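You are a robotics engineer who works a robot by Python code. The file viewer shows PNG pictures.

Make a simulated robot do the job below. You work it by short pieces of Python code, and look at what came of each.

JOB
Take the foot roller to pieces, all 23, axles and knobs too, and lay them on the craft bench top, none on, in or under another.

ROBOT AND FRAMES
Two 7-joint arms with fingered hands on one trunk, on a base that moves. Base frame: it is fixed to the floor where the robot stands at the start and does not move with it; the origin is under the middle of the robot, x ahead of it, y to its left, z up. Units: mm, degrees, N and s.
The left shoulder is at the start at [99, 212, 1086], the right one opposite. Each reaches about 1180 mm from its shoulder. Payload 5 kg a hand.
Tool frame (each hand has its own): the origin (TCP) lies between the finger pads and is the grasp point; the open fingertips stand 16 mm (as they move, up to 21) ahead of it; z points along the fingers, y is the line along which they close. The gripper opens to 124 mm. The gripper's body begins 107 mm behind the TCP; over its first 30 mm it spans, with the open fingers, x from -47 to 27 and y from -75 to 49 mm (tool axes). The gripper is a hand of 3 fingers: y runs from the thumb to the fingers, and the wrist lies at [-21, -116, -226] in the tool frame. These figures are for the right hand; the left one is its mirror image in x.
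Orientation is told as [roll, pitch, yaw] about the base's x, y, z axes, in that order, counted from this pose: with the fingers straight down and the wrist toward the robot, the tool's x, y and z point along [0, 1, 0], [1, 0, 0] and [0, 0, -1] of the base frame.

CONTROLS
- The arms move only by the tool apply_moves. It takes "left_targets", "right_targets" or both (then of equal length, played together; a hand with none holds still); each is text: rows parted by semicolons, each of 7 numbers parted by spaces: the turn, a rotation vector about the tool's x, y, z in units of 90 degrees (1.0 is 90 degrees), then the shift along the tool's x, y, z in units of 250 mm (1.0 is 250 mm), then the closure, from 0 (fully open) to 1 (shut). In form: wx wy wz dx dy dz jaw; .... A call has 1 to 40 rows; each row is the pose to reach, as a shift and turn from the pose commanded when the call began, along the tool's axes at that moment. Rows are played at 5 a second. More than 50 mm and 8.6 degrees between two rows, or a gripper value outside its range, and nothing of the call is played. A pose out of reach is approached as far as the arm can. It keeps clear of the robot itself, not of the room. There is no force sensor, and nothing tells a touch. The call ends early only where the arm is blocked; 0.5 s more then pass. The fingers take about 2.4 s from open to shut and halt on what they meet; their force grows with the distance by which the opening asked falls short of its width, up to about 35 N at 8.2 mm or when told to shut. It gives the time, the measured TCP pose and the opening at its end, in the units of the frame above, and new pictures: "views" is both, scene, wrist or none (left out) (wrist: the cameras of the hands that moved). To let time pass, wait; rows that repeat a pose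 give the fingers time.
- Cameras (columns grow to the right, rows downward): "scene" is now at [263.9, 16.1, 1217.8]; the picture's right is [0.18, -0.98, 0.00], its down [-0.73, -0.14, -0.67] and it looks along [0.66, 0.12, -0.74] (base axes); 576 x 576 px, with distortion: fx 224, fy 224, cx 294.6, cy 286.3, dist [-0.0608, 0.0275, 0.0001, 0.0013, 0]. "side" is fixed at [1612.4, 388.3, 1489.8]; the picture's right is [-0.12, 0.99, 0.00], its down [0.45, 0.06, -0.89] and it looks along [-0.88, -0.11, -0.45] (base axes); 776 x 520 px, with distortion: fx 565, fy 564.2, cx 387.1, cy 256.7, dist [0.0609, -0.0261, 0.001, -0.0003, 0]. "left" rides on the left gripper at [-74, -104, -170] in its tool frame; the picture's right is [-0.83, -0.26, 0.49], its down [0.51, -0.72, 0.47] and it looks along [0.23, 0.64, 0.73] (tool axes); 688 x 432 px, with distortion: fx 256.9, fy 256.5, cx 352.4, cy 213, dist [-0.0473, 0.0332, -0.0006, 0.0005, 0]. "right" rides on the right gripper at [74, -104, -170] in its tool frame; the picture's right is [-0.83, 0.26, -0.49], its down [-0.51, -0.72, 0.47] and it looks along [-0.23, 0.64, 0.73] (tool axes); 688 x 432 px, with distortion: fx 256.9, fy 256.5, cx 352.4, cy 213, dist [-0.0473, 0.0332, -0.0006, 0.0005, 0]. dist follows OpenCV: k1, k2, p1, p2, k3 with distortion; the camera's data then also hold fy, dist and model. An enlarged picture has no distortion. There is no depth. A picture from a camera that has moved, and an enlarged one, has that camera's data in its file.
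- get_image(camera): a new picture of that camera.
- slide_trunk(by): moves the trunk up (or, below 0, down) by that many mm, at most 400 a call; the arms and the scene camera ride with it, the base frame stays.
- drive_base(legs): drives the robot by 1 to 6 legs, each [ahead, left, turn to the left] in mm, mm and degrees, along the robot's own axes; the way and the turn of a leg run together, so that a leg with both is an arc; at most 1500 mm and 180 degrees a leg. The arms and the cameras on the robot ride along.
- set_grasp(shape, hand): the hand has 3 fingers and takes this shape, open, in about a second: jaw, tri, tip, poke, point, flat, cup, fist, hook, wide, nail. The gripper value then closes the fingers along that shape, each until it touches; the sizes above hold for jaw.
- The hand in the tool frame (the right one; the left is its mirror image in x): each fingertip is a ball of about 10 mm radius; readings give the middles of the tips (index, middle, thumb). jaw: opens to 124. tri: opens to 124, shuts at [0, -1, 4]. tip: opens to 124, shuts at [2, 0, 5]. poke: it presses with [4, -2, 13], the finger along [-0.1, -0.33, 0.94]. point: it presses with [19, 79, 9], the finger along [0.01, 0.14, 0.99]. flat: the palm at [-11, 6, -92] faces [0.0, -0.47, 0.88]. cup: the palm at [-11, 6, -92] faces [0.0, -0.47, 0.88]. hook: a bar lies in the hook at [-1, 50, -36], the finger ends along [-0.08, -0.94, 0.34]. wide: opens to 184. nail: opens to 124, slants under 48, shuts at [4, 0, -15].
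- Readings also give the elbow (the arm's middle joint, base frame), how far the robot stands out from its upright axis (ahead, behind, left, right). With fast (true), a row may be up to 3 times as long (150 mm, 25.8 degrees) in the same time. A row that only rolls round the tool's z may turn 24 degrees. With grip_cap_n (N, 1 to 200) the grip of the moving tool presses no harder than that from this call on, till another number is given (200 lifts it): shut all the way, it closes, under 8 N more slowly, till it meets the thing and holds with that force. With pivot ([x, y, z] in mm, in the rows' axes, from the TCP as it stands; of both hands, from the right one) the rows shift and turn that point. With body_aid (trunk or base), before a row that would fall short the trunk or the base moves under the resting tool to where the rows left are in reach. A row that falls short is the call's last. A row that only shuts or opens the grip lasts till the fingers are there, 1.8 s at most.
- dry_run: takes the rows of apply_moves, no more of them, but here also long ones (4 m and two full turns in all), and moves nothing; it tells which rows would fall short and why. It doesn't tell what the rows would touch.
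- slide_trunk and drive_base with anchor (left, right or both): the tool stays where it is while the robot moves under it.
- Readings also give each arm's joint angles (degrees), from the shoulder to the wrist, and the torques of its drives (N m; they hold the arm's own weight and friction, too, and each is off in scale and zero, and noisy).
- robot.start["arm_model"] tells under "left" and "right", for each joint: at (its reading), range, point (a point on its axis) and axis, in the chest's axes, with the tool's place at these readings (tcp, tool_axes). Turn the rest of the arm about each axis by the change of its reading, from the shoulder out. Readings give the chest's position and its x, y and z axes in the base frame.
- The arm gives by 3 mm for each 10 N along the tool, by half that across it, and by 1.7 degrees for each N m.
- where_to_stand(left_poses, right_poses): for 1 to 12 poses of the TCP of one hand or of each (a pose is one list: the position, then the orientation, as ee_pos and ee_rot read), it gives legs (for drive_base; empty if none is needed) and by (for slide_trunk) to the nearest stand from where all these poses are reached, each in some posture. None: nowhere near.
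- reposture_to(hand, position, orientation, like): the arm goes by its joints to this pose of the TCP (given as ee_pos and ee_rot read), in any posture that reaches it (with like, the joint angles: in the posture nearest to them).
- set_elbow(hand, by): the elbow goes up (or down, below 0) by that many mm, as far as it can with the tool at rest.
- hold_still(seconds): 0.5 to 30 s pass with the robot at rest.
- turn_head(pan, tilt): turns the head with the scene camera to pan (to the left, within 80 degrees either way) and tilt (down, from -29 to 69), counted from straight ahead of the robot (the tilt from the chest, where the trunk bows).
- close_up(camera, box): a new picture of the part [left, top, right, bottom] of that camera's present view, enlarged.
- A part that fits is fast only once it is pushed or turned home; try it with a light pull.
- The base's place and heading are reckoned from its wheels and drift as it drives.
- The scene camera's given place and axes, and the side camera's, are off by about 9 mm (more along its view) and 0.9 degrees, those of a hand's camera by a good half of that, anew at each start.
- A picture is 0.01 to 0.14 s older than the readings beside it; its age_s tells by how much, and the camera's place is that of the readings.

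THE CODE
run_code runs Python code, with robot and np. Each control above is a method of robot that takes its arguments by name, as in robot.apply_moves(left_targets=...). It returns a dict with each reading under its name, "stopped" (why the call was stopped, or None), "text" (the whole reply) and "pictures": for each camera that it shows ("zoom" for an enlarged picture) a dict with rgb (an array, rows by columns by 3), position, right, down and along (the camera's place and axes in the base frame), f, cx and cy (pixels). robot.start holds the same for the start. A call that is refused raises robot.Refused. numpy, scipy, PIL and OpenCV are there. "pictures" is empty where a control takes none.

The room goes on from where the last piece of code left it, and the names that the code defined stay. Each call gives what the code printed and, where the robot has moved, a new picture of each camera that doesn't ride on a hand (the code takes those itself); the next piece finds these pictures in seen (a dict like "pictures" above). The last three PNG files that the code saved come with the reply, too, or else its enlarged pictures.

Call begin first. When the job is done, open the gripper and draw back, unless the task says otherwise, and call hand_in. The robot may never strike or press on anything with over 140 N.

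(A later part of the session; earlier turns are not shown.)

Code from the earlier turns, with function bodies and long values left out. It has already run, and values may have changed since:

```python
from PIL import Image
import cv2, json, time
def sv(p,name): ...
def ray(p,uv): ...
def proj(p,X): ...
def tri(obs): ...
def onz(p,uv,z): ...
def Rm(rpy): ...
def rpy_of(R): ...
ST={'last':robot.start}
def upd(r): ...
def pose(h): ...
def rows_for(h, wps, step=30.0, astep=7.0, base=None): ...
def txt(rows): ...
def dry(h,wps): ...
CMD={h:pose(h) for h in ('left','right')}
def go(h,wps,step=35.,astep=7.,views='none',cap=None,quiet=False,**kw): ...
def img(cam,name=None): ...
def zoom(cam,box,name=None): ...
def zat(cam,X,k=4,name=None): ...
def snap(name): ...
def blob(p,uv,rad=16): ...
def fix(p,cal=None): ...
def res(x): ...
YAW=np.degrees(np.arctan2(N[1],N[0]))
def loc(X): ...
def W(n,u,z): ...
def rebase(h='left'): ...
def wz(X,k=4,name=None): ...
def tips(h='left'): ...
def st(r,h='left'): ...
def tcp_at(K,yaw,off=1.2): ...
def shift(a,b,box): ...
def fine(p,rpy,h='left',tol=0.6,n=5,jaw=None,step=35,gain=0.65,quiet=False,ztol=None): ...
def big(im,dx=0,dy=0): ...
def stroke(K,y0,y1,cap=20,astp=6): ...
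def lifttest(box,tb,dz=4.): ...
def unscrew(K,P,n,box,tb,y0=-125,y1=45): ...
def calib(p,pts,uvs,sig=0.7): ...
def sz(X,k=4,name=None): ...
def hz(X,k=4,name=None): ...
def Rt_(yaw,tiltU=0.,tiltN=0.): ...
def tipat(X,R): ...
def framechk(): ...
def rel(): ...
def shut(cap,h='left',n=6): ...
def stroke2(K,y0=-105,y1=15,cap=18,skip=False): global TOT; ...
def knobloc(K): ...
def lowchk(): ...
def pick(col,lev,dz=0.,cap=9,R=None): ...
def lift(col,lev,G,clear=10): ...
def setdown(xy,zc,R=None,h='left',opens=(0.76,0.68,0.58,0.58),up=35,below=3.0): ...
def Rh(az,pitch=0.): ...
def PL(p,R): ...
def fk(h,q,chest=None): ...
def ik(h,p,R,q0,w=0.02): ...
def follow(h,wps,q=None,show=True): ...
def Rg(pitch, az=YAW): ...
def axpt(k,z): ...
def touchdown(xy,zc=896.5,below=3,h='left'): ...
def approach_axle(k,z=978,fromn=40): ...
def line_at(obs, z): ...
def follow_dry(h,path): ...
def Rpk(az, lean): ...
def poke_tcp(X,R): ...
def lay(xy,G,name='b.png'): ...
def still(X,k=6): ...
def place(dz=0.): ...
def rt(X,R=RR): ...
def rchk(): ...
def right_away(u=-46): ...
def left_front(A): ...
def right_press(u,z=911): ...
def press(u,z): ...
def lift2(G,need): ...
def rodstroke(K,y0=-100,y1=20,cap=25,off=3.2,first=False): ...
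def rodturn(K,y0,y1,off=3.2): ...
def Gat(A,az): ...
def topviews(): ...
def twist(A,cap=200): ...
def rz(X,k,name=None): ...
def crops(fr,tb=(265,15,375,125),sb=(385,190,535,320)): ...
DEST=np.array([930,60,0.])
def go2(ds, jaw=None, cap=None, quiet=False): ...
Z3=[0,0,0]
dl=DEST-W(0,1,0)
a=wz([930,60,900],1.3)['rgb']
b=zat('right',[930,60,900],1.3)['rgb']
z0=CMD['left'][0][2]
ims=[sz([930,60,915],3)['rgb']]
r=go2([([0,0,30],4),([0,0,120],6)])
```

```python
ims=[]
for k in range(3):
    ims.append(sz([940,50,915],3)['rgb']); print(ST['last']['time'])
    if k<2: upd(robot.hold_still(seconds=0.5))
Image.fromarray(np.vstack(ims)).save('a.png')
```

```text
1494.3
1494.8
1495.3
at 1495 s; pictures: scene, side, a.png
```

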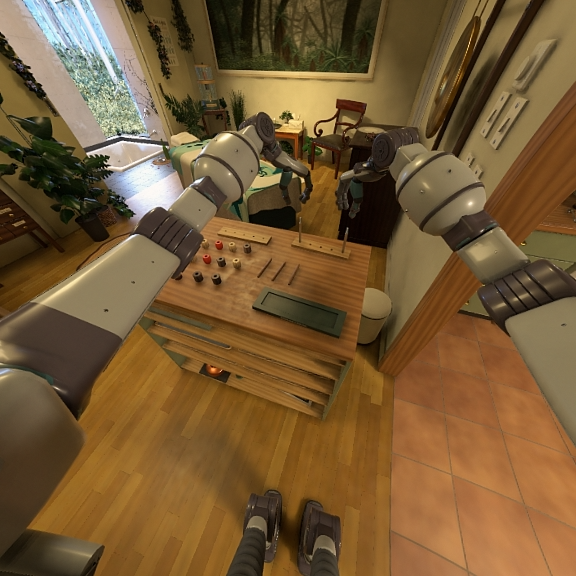

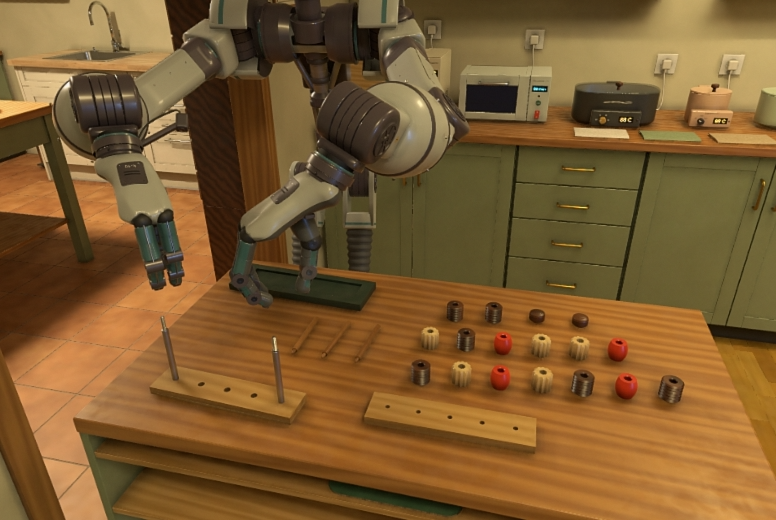

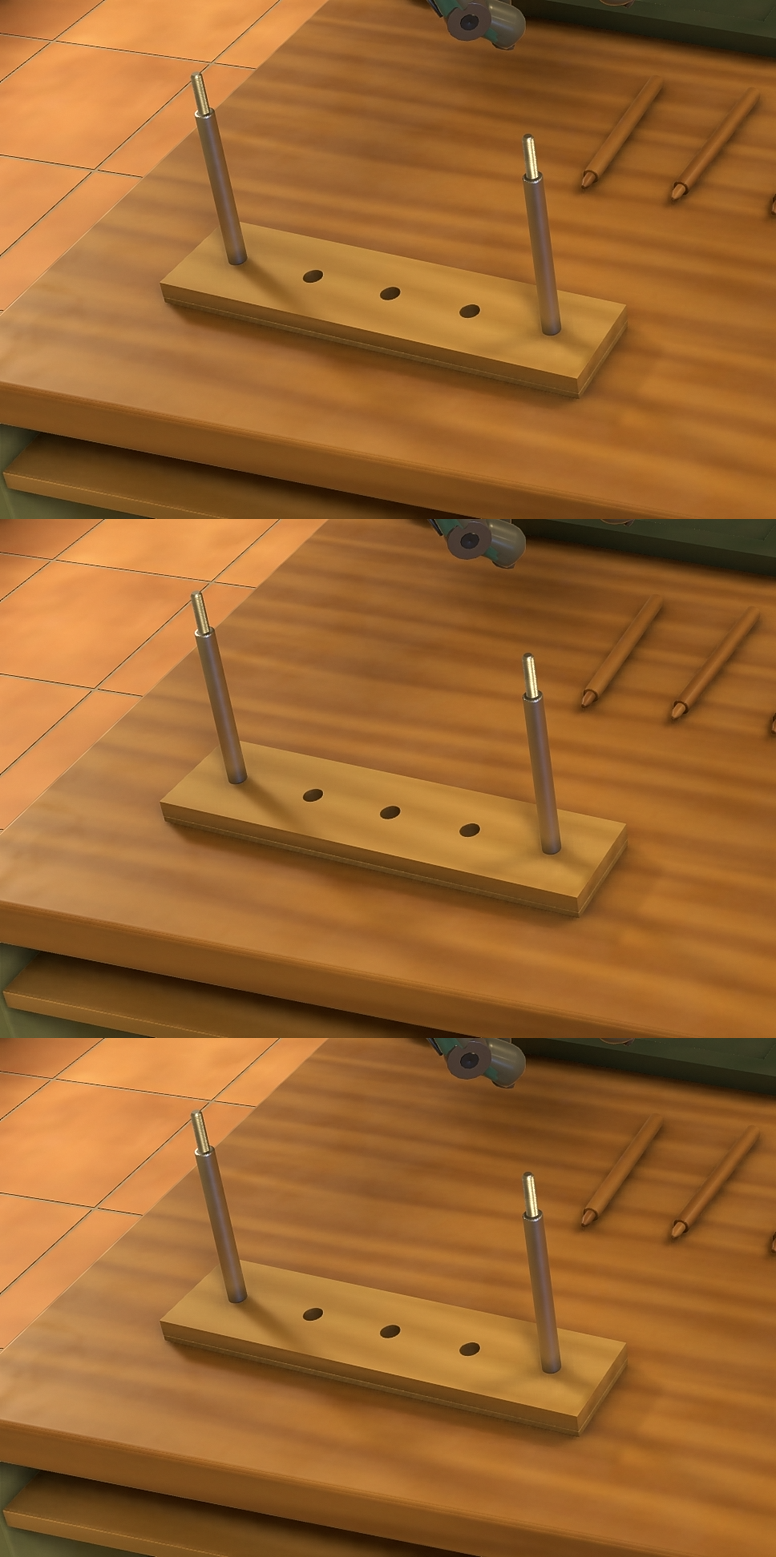

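```python
X1=np.array([962,138,1000.]); X5=np.array([922,-52,1000.])
A1=sz(X1,6); B1=wz(X1,4); A5=sz(X5,6); B5=wz(X5,4); C5=zat('right',X5,4); C1=zat('right',X1,4)
Image.fromarray(np.hstack([A1['rgb'],A5['rgb']])).save('a.png')
Image.fromarray(np.vstack([np.hstack([B1['rgb'],B5['rgb']]),np.hstack([C1['rgb'],C5['rgb']])])).save('b.png')
```

```text
at 1495 s; pictures: a.png, b.png
```

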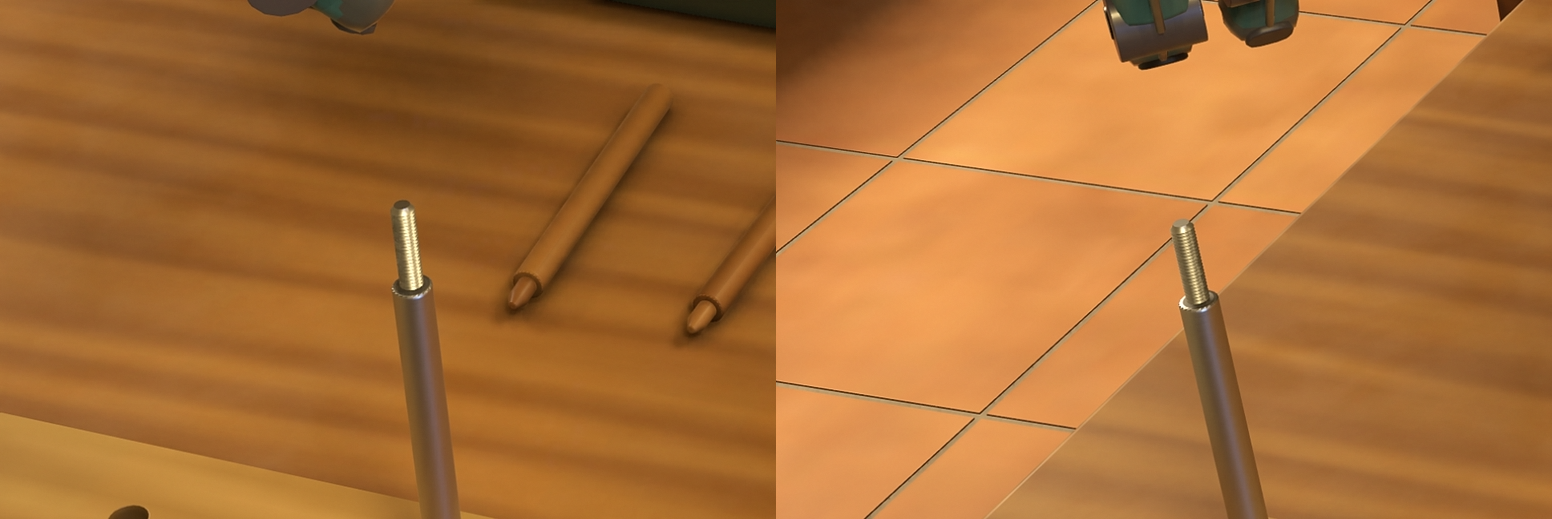

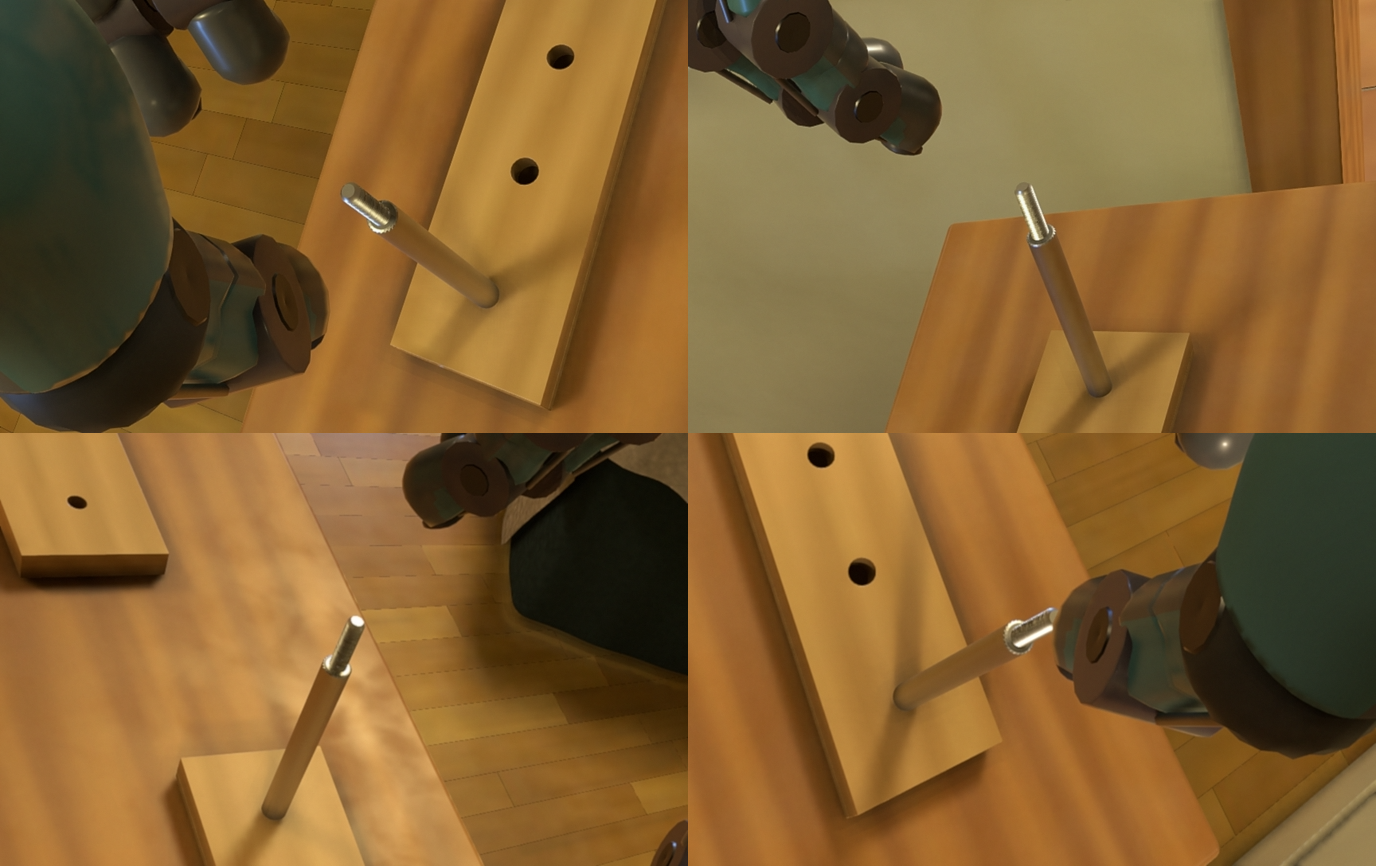

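```python
T1,e1=tri([(A1,(401,206)),(B1,(350,192))]); T5,e5=tri([(A5,(406,225)),(B5,(335,187))])
print(T1,e1,T5,e5,np.linalg.norm(T1-T5))
def onz(p,uv,z):
    o,d=ray(p,uv); return o+d*(z-o[2])/d[2]
print('sh1',tri([(A1,(411,285)),(B1,(384,217))]),'sh5',tri([(A5,(1198-776,301)),(B5,(1041-688,236))]))
print('foot1',onz(B1,(487,295),896),'foot5',onz(B5,(1099-688,388),896), 'right cam', tri([(A1,(401,206)),(C1,(357,189))]))
print('bench corner',onz(B5,(948-688,224),881), 'edge',onz(B1,(365,0),881),onz(B1,(240,431),881))
print('rail corners',onz(B1,(391,344),896),onz(B5,(1051-688,331),896),onz(B5,(1189-688,333),896))
print('yaw',np.degrees(np.arctan2(-(T1-T5)[0],(T1-T5)[1])))
A=np.array([T1[0],T1[1],968.])
def Gp(A,az,p=18):
    R=Rg(p,az); return A-R[:,2]*2.8+R[:,1]*1.0, R
print(dry('left',[(A+[0,0,110],Rg(50,YAW-20)),(A+[-30,15,90],Rg(18,YAW-20)),Gp(A,YAW-20),Gp(A,YAW+10),Gp(A,YAW+40)]))
```

```text
[ 957.9  138.4 1014.6] [0.9, 0.9] [ 920.7  -49.9 1013.8] [0.1, 0.1] 191.96242733486815
sh1 (array([957.6, 138.5, 990.9]), [0.9, 0.9]) sh5 (array([920.8, -49.7, 989.9]), [0.4, 0.4])
foot1 [956.9 140.3 896. ] foot5 [920.6 -46.8 896. ] right cam (array([ 960.2,  137.7, 1016.1]), [0.7, 0.7])
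bench corner [1006.7 -171.5  881. ] edge [1035.5   11.2  881. ] [1055.6  202.9  881. ]
rail corners [990.8 162.5 896. ] [942.8 -80.  896. ] [886.6 -69.4 896. ]
yaw -11.173300711287679
every row is in reach
left fingertips at the last pose, as now bent (base frame): [[970.0, 111.0, 955.0], [976.0, 115.0, 979.0], [945.0, 163.0, 968.0]]
at 1495 s; pictures: scene, side
```

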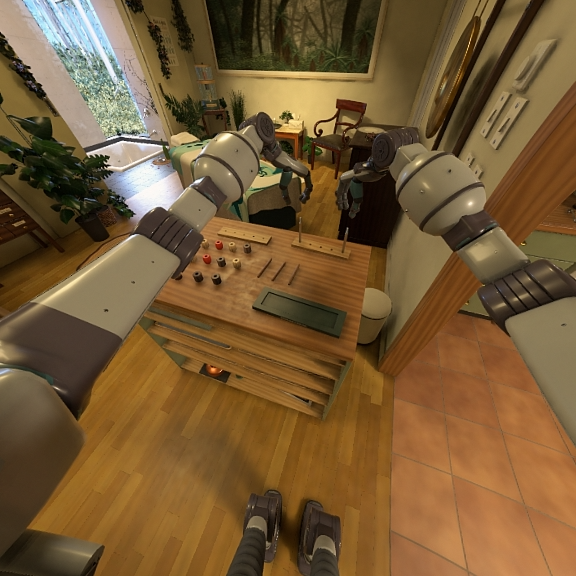

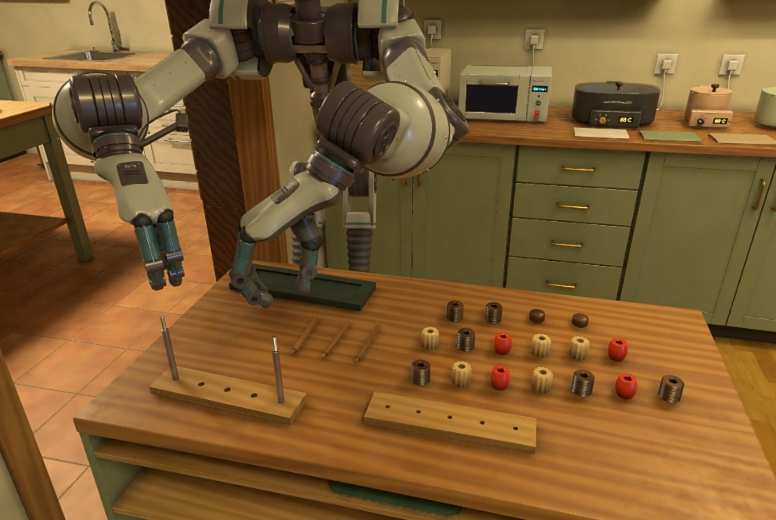

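```python
def armclear(h='left'):
    p,R=pose(h); s=1 if h=='left' else -1
    w=p+R@np.array([21*s,-116,-226]); e=np.array(ST['last'][h+'_elbow']); c=p+R@np.array([-74*s,-104,-170])
    print(h,'wrist',w,'elbow',e,'cam',c,'q',ST['last'][h+'_joint angles'])
R5=Rm([0,0,YAW+20]); P5=np.array([T5[0],T5[1],975.])
r=go('right',[(P5+[0,0,100],R5,0.72,15)],astep=6,quiet=True)
r=go('right',[(P5+[0,0,50],None,None,12),(P5,None,None,8)],quiet=True)
r=fine(P5,R5,h='right',tol=0.8,n=3); armclear('right')
r=go('left',[(A+[-10,5,120],Rg(55,YAW-15),0.72,20)],astep=6); armclear()
r=go('left',[(A+[-35,15,105],Rg(20,YAW-20),0.72,20)],astep=6); armclear()
a=zat('right',P5,3,'b.png')
```

```text
fine t1501 right loc [345.1 -58.6 974.5] err [-0.1 -1.1 -0.5] ang 0.1 n 3 gap 35.2
right wrist [ 809.2  -88.3 1200.7] elbow [ 456.4 -341.9 1137.6] cam [ 807.4    7.5 1144.7] q [78.1, 19.6, -56.8, 70.2, 37.6, -69.0, 33.3]
t1504 left pos [ 948.6  143.8 1088.1] err [0.7 0.4 0.1] rot [  35.    -0.2 -117. ] gap 34.3
left wrist [ 901.4  298.8 1284.9] elbow [ 473.2  352.9 1188.1] cam [ 855.1  308.6 1184.5] q [83.4, 19.4, -33.9, 48.2, 85.8, -85.6, -113.8]
t1506 left pos [ 922.6  154.6 1071. ] err [-0.3  1.2 -2. ] rot [  69.7    0.  -121.9] gap 34.3
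left wrist [ 810.1  361.2 1169.1] elbow [ 382.3  393.2 1056.5] cam [ 820.4  340.7 1060.6] q [62.7, 23.8, -18.5, 67.5, 96.7, -71.6, -141.1]
at 1506 s; pictures: scene, side, b.png
```

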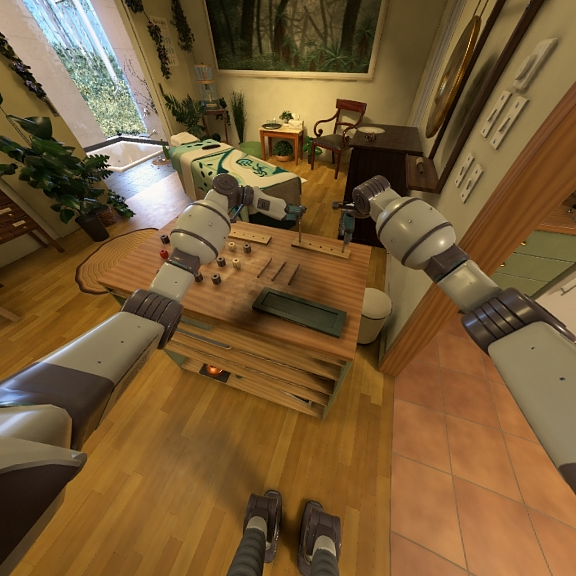

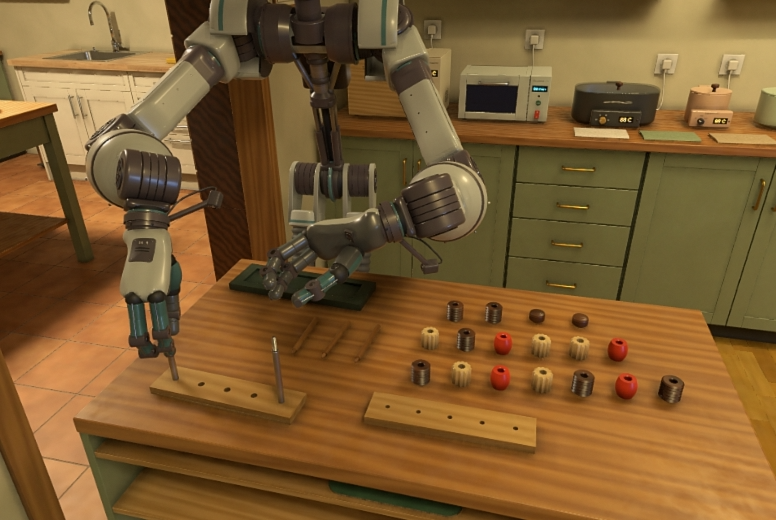

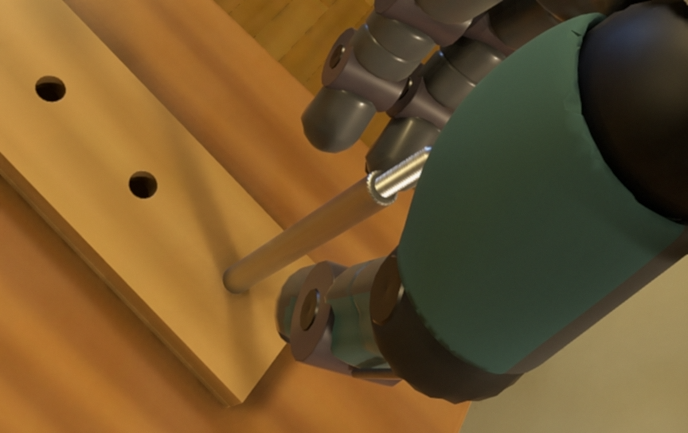

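```python
G,RG1=Gp(A,YAW-20,20)
dh=RG1[:,2].copy(); dh[2]=0; dh/=np.linalg.norm(dh)
r=go('left',[(G-dh*35+[0,0,45],None,None,15)]); armclear()
assert r['left_elbow'][2]>980
r=go('left',[(G-dh*30,None,None,12)]); armclear()
assert r['left_elbow'][2]>960
r=go('left',[(G,None,None,8)],quiet=True)
r=fine(G,RG1,tol=0.8,n=3); armclear()
a=sz(A,5)['rgb']; b=wz(A,3)['rgb']; c=zat('right',A+[0,0,20],6)['rgb']
Image.fromarray(a).save('a.png'); Image.fromarray(np.vstack([b,c])).save('b.png')
```

```text
t1507 left pos [ 924.1  157.3 1012.3] err [-1.3 -0.1 -1.7] rot [  69.8   -0.1 -121.9] gap 34.3
left wrist [ 811.6  364.2 1109.8] elbow [ 377.5  385.9 1044.1] cam [ 821.9  343.4 1001.4] q [60.7, 22.7, -18.7, 63.0, 97.7, -70.8, -147.5]
t1509 left pos [928.9 154.9 968.2] err [-0.7  0.2 -0.8] rot [  69.9   -0.1 -121.9] gap 34.3
left wrist [ 816.2  361.9 1065.4] elbow [ 375.8  373.9 1035.4] cam [826.7 341.  956.9] q [59.9, 20.9, -18.3, 58.3, 97.7, -70.6, -152.7]
fine t1511 left loc [340.1 134.1 969.5] err [ 0.2 -0.2  0.5] ang 0.4 n 2 gap 34.3
left wrist [ 841.6  346.  1064.7] elbow [ 400.6  351.9 1055.4] cam [852.9 324.5 956.5] q [63.7, 18.0, -18.5, 51.3, 97.3, -70.6, -156.0]
at 1511 s; pictures: scene, side, a.png, b.png
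```

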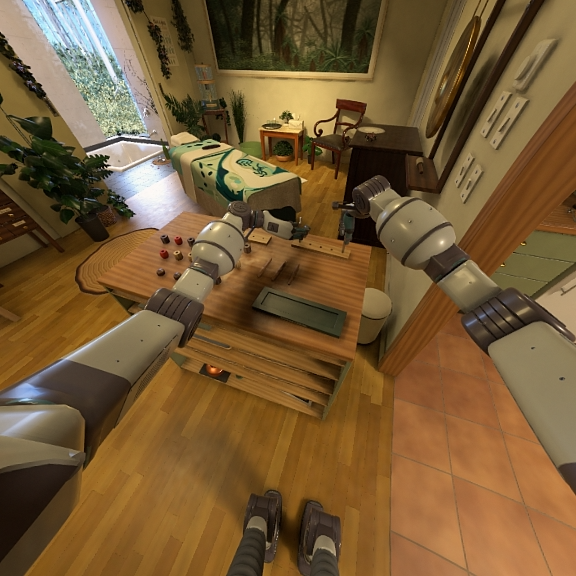

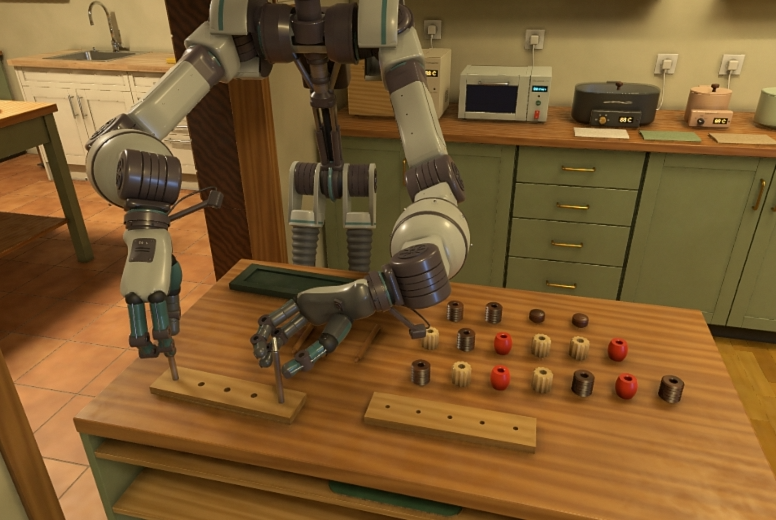

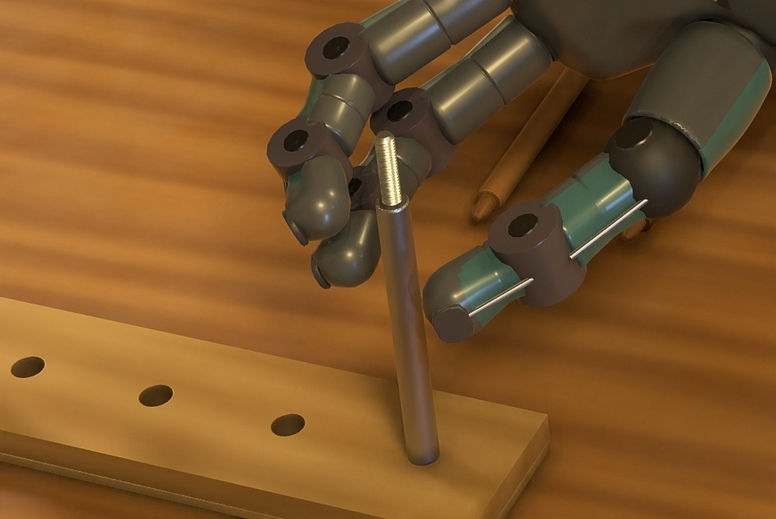

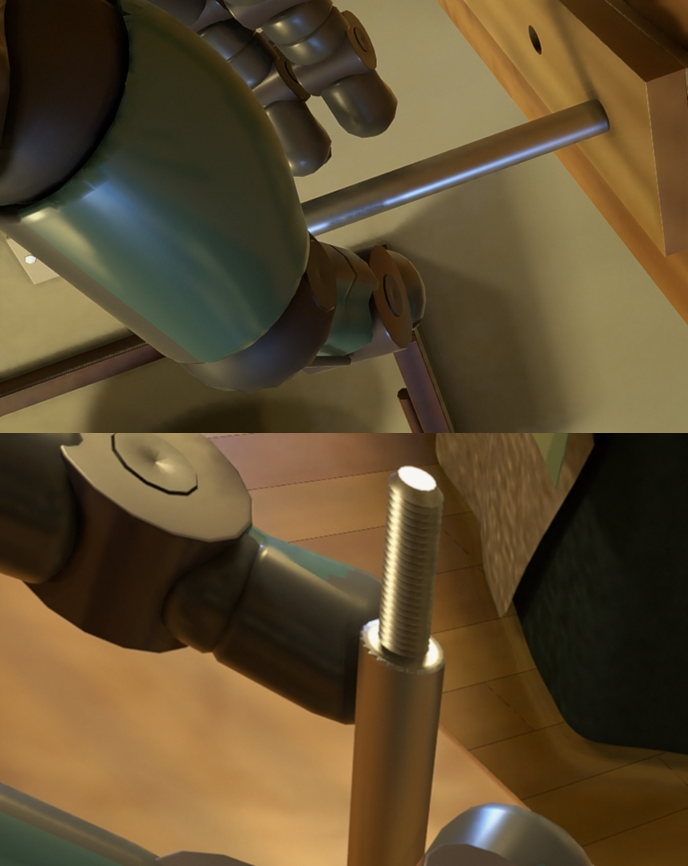

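```python
r=go('right',[(None,None,0.85)]*2+[(None,None,0.915)]*3,cap=5); 
r=go('left',[(None,None,0.88)]*3,cap=12,quiet=True)
r=shut(12,n=4); st(r)
r=shut(32,n=3); st(r); print(tips('left'),loc(A))
pr=img('right'); uv=proj(pr,A+[0,0,28])[0]; BOXR=[uv[0]-57,uv[1]-36,uv[0]+57,uv[1]+36]
def look():
    return zoom('right',BOXR)['rgb']
F0=look()
a=sz(A,5)['rgb']; b=wz(A,3)['rgb']
Image.fromarray(a).save('a.png'); Image.fromarray(np.vstack([b,F0])).save('b.png')
```

```text
t1514 right pos [921.7 -49.5 973.9] err [ 1.   0.4 -1.1] rot [0.1 0.1 8.2] gap 9.6
  loc [340.5 134.4 969.3] err [0.6 0.1 0.3] rot [  70.4   -0.2 -121.8] gap 4.6 tq [57.   5.3  5.4 23.7  2.8  0.1  0.6]
  loc [340.2 134.5 970. ] err [0.3 0.1 1. ] rot [  70.3   -0.3 -121.9] gap 1.8 tq [56.2  4.9  5.1 22.3  2.5  0.   0.5]
[[337.2 125.3 954.6]
 [345.  123.3 979.4]
 [347.2 146.5 968.8]] [342.7 134.4 968. ]
at 1518 s; pictures: scene, side, a.png, b.png
```

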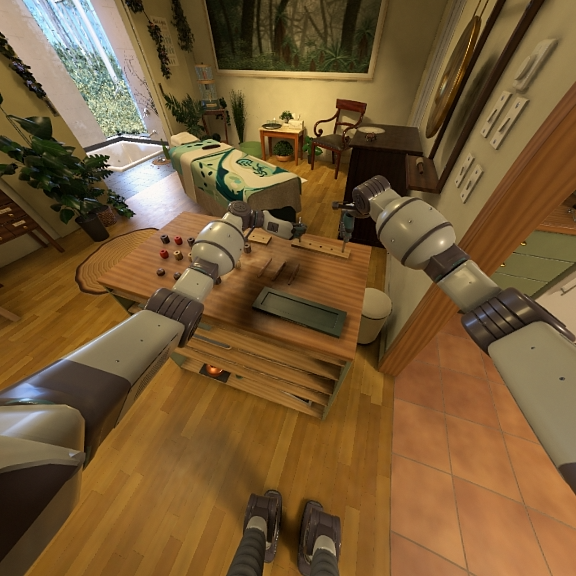

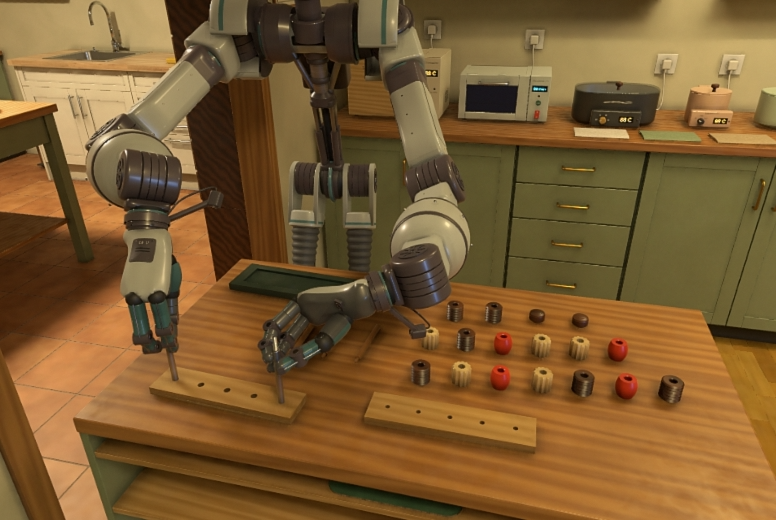

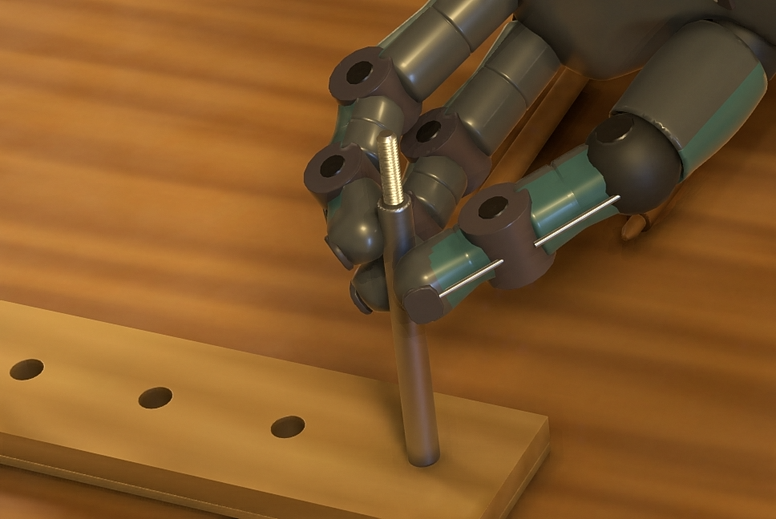

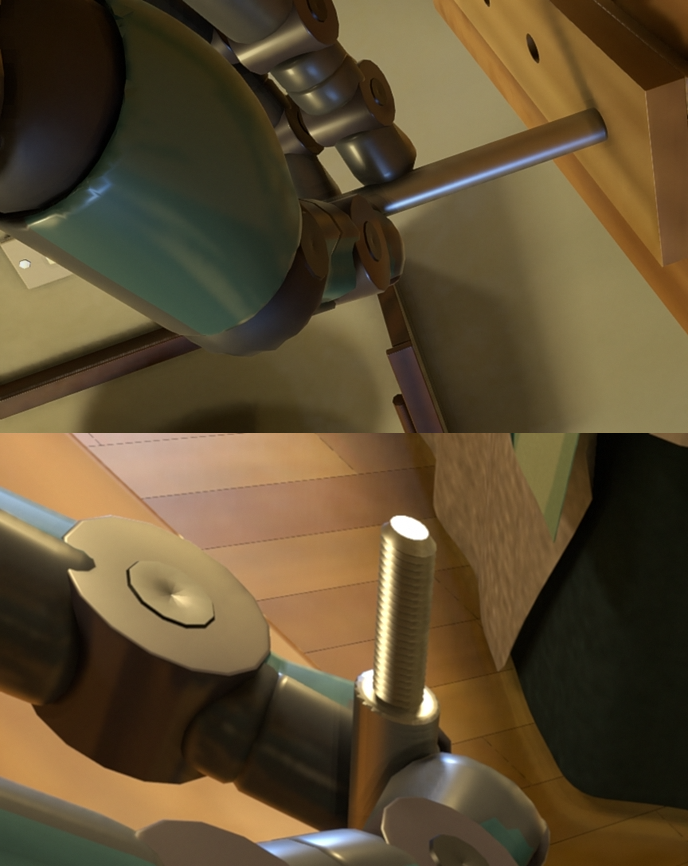

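```python
Ac=A.copy()
def crop(im,c=None):
    return cv2.resize(im[60:330,300:500],None,fx=1.6,fy=1.6,interpolation=cv2.INTER_CUBIC)
FR=[F0]; SD=[sz([940,45,940],3)['rgb']]
for k in (1,2,3):
    G_,R_=Gp(Ac,YAW-20+8*k,20)
    r=go('left',[(G_,R_,None,3),(None,None)],astep=2.7,quiet=True); st(r); 
    FR.append(look())
armclear(); st(r,'right')
SD.append(sz([940,45,940],3)['rgb'])
Image.fromarray(np.hstack([crop(f) for f in FR])).save('b.png'); Image.fromarray(np.vstack(SD)).save('a.png')
```

```text
loc [341.1 133.6 968.1] err [ 1.1 -0.3 -0.9] rot [  70.1    0.  -114. ] gap 0.8 tq [51.6  5.9  5.3 21.1  1.7  0.   0.6]
  loc [341.4 133.6 968.2] err [ 1.3  0.  -0.8] rot [  70.    -0.4 -106.1] gap 0.6 tq [51.7  6.   7.  22.   1.8  0.7  0.5]
  loc [340.3 132.7 968.3] err [ 0.2 -0.5 -0.7] rot [ 70.1  -0.7 -98.1] gap 0.5 tq [49.4  6.1  6.7 22.3  1.5  0.7  0.5]
left wrist [ 768.4  282.1 1063.5] elbow [341.  362.  998.5] cam [786.6 266.1 955.3] q [53.2, 19.8, -21.0, 72.2, 80.0, -44.0, -129.4]
  loc [344.5 -58.1 974.6] err [-0.4 -0.6 -0.4] rot [0.1 0.1 8.2] gap 9.4 tq [47.8  1.4 12.7 10.6 -0.3  0.9  0.2]
at 1520 s; pictures: scene, side, b.png, a.png
```

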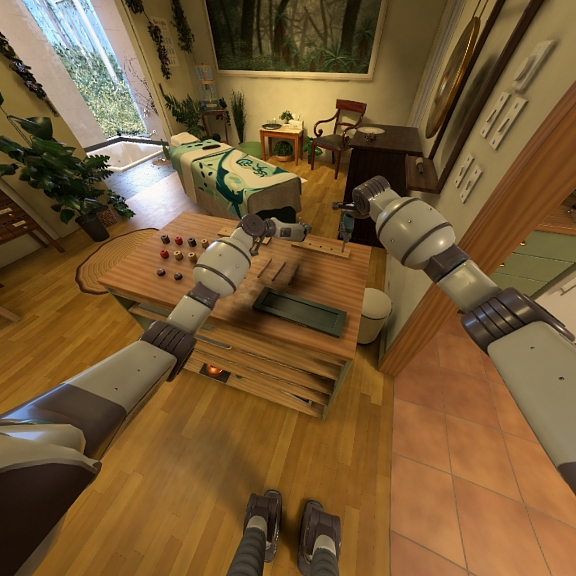

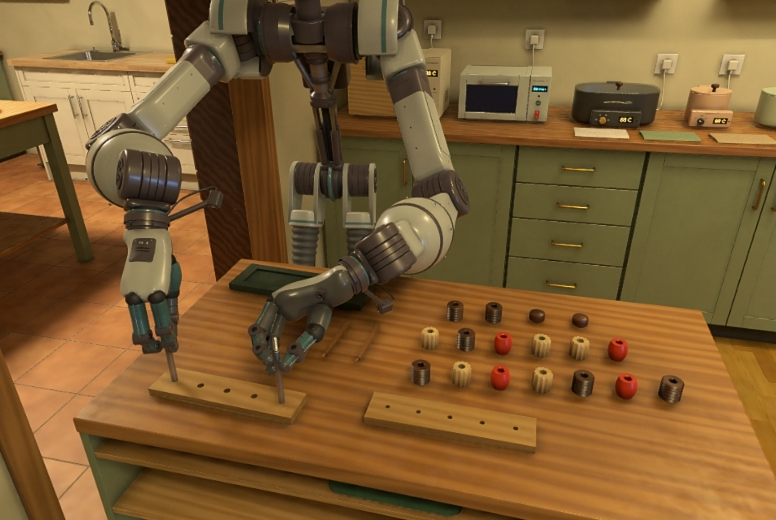

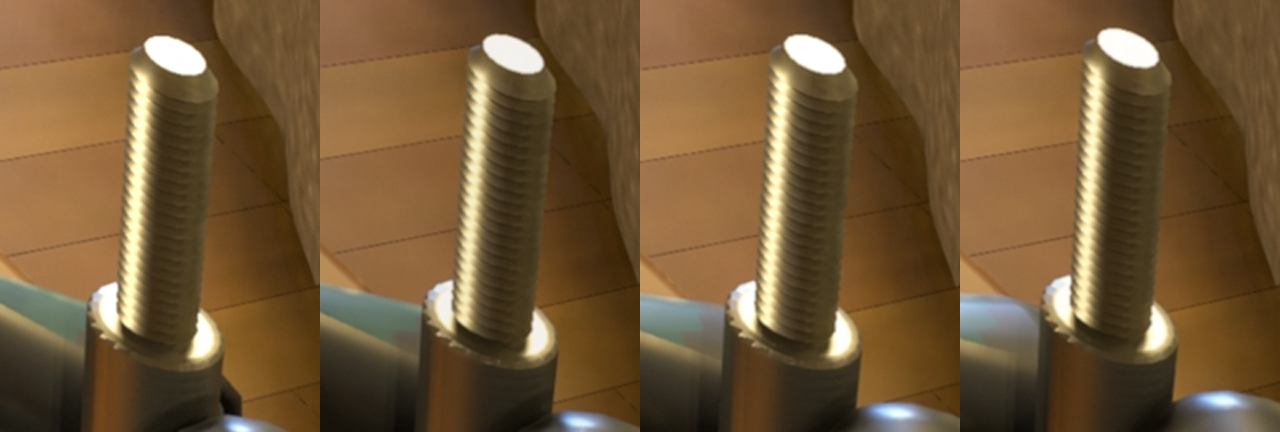

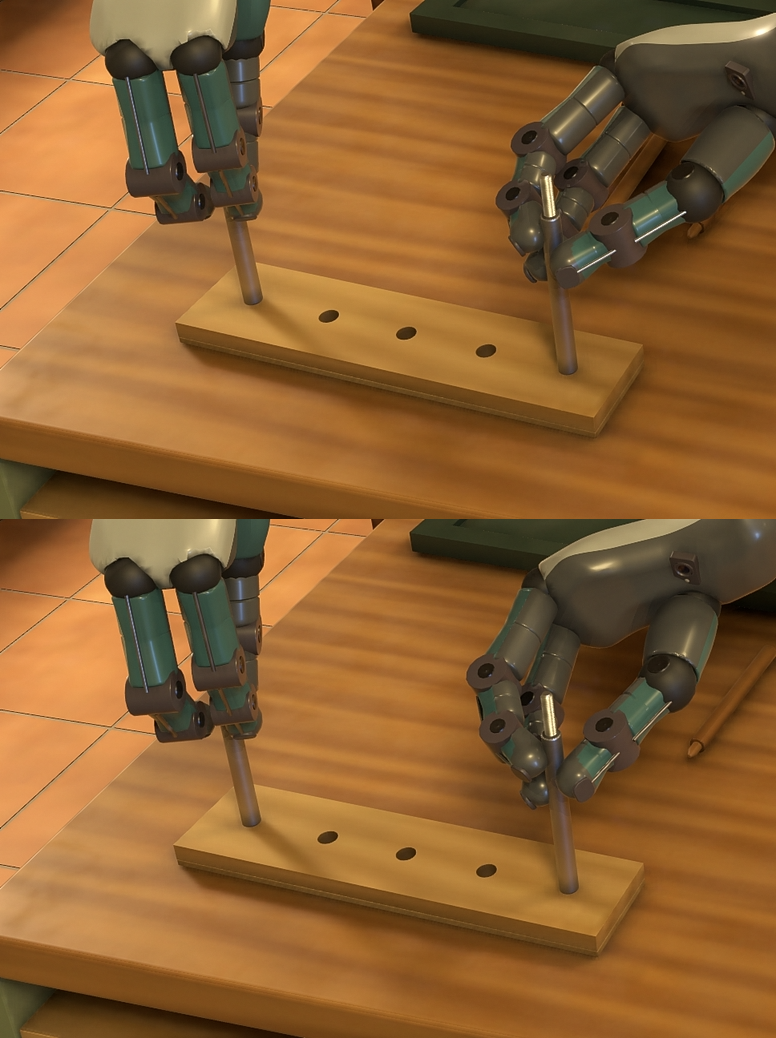

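```python
for az in (30,37,42):
    G_,R_=Gp(Ac,YAW-20+az,20)
    r=go('left',[(G_,R_,None,3),(None,None)],astep=2.7,quiet=True); st(r); 
    FR.append(look())
armclear(); st(r,'right'); print(tips('left'))
def tipc(im):
    g=im[50:140,350:470].min(2)>225
    ys,xs=np.nonzero(g); return xs.mean()+350,ys.mean()+50
out=[]
for f in FR:
    x,y=tipc(f); 
    M=np.float32([[4,0,-4*(x-62)],[0,4,-4*(y+130)]])
    out.append(cv2.warpAffine(f,M,(400,320),flags=cv2.INTER_CUBIC)); print(round(x,1),round(y,1))
out.append(np.zeros_like(out[0]))
Image.fromarray(np.vstack([np.hstack(out[:4]),np.hstack(out[4:])])).save('b.png')
a=sz([940,45,940],3,'a.png')
```

```text
loc [340.4 132.6 968.8] err [ 0.1 -0.4 -0.2] rot [ 70.1  -0.5 -92.1] gap 0.2 tq [49.5  4.7  6.4 22.6  1.4  1.   0.4]
  loc [341.1 130.7 969.6] err [ 0.6 -2.   0.6] rot [ 70.1  -0.6 -84.9] gap 0.4 tq [47.6  4.8  6.4 23.3  1.   1.   0.5]
  loc [341.1 130.5 970. ] err [ 0.4 -2.   1. ] rot [ 70.1  -0.5 -80.3] gap 0.3 tq [47.5  3.3  5.9 23.6  0.8  1.1  0.5]
left wrist [ 733.4  215.5 1065.7] elbow [319.4 328.2 964.8] cam [755.6 206.1 957.4] q [48.8, 15.5, -19.9, 80.6, 44.9, -34.8, -97.5]
  loc [345.8 -58.4 974.8] err [ 0.9 -0.8 -0.2] rot [0.1 0.1 8.2] gap 9.4 tq [48.4  1.  12.9 10.7 -0.4  0.9  0.2]
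[[343.2 123.6 956.1]
 [351.7 127.8 981.4]
 [338.2 146.6 968.9]]
409.0 94.2
420.2 93.3
408.7 93.5
404.5 89.6
394.7 87.9
398.9 88.6
406.8 88.6
at 1523 s; pictures: scene, side, b.png, a.png
```

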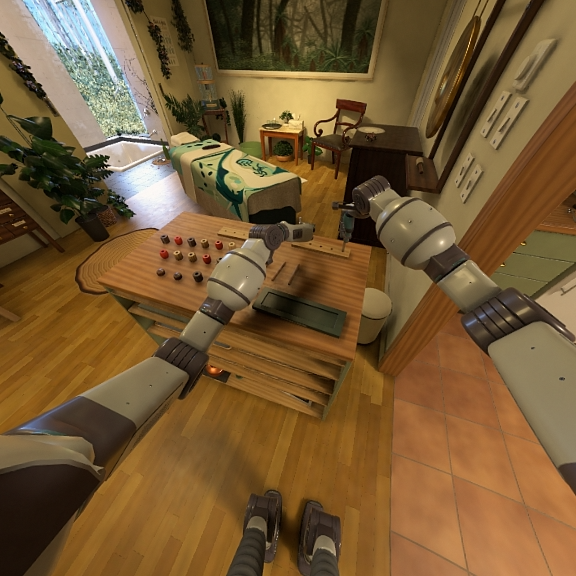

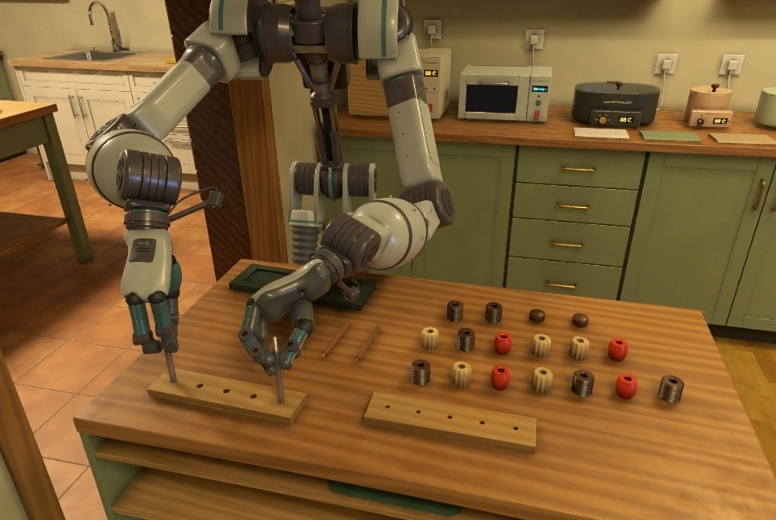

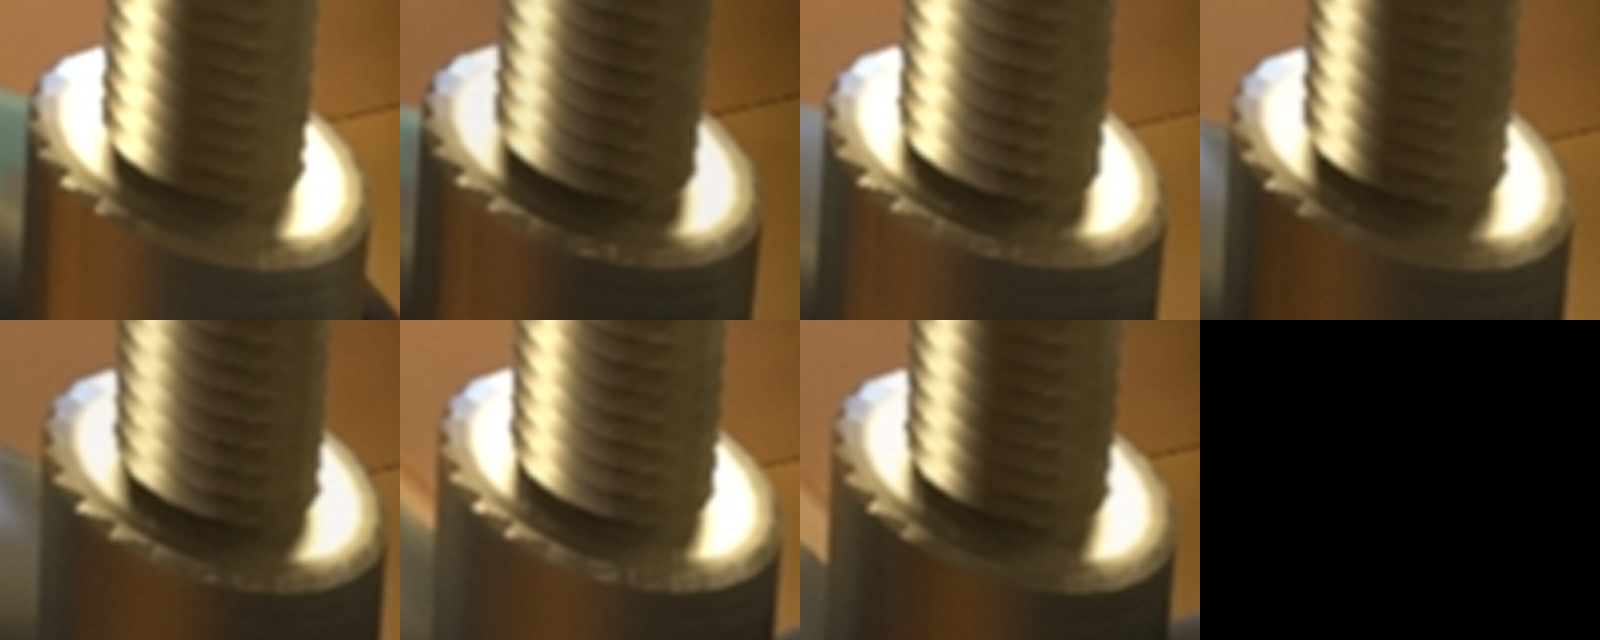

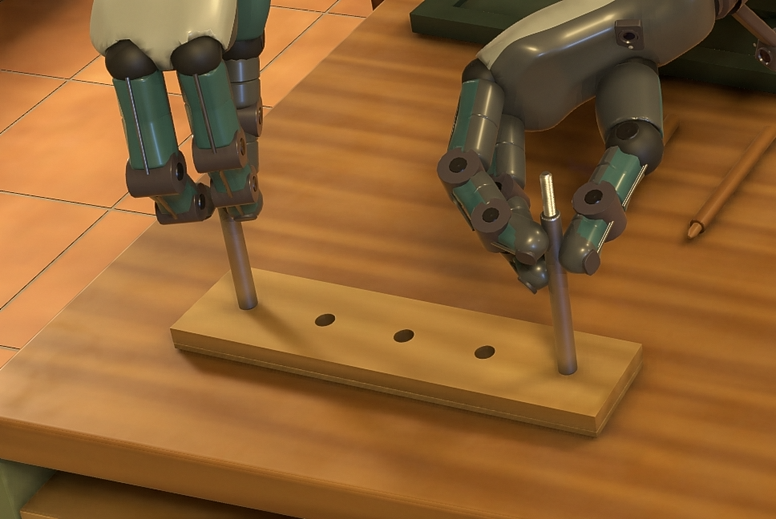

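```python
r=go('left',[(None,None,1.0)]*2,cap=8,quiet=True)
r=go('left',[(None,None,0.9)]*3+[(None,None,0.7)]*3,quiet=True); st(r)
ims=[sz([940,45,940],3)['rgb']]
pL,RLc=CMD['left']; dh=RLc[:,2].copy(); dh[2]=0; dh/=np.linalg.norm(dh)
r=go('left',[(pL-dh*25+[0,0,15],None,None,8),(pL-dh*40+[0,0,130],None,None,20)]); armclear()
r=go('right',[(None,None,0.85)]*2+[(None,None,0.65)]*3,quiet=True); st(r,'right')
ims.append(sz([940,45,940],3)['rgb'])
Image.fromarray(np.vstack(ims)).save('a.png')
b=zat('right',P5,3,'b.png')
```

```text
loc [341.2 130.9 970.1] err [ 0.6 -1.6  1.1] rot [ 70.5  -0.4 -79.9] gap 36.3 tq [49.1  3.6  6.  24.7  1.   1.3  0.6]
t1530 left pos [ 915.3  128.7 1099.2] err [-0.8 -1.2  0.2] rot [ 70.3  -0.1 -79.9] gap 36.7
left wrist [ 692.4  207.  1195. ] elbow [329.5 332.8 973.1] cam [ 714.9  198.6 1086.7] q [50.5, 15.5, -16.4, 95.7, 36.2, -49.8, -85.9]
  loc [346.  -58.2 975. ] err [ 1.1 -0.7  0. ] rot [0.1 0.1 8.2] gap 40.4 tq [47.6  0.8 12.7 10.1 -0.3  0.9  0.1]
at 1532 s; pictures: scene, side, a.png, b.png
```

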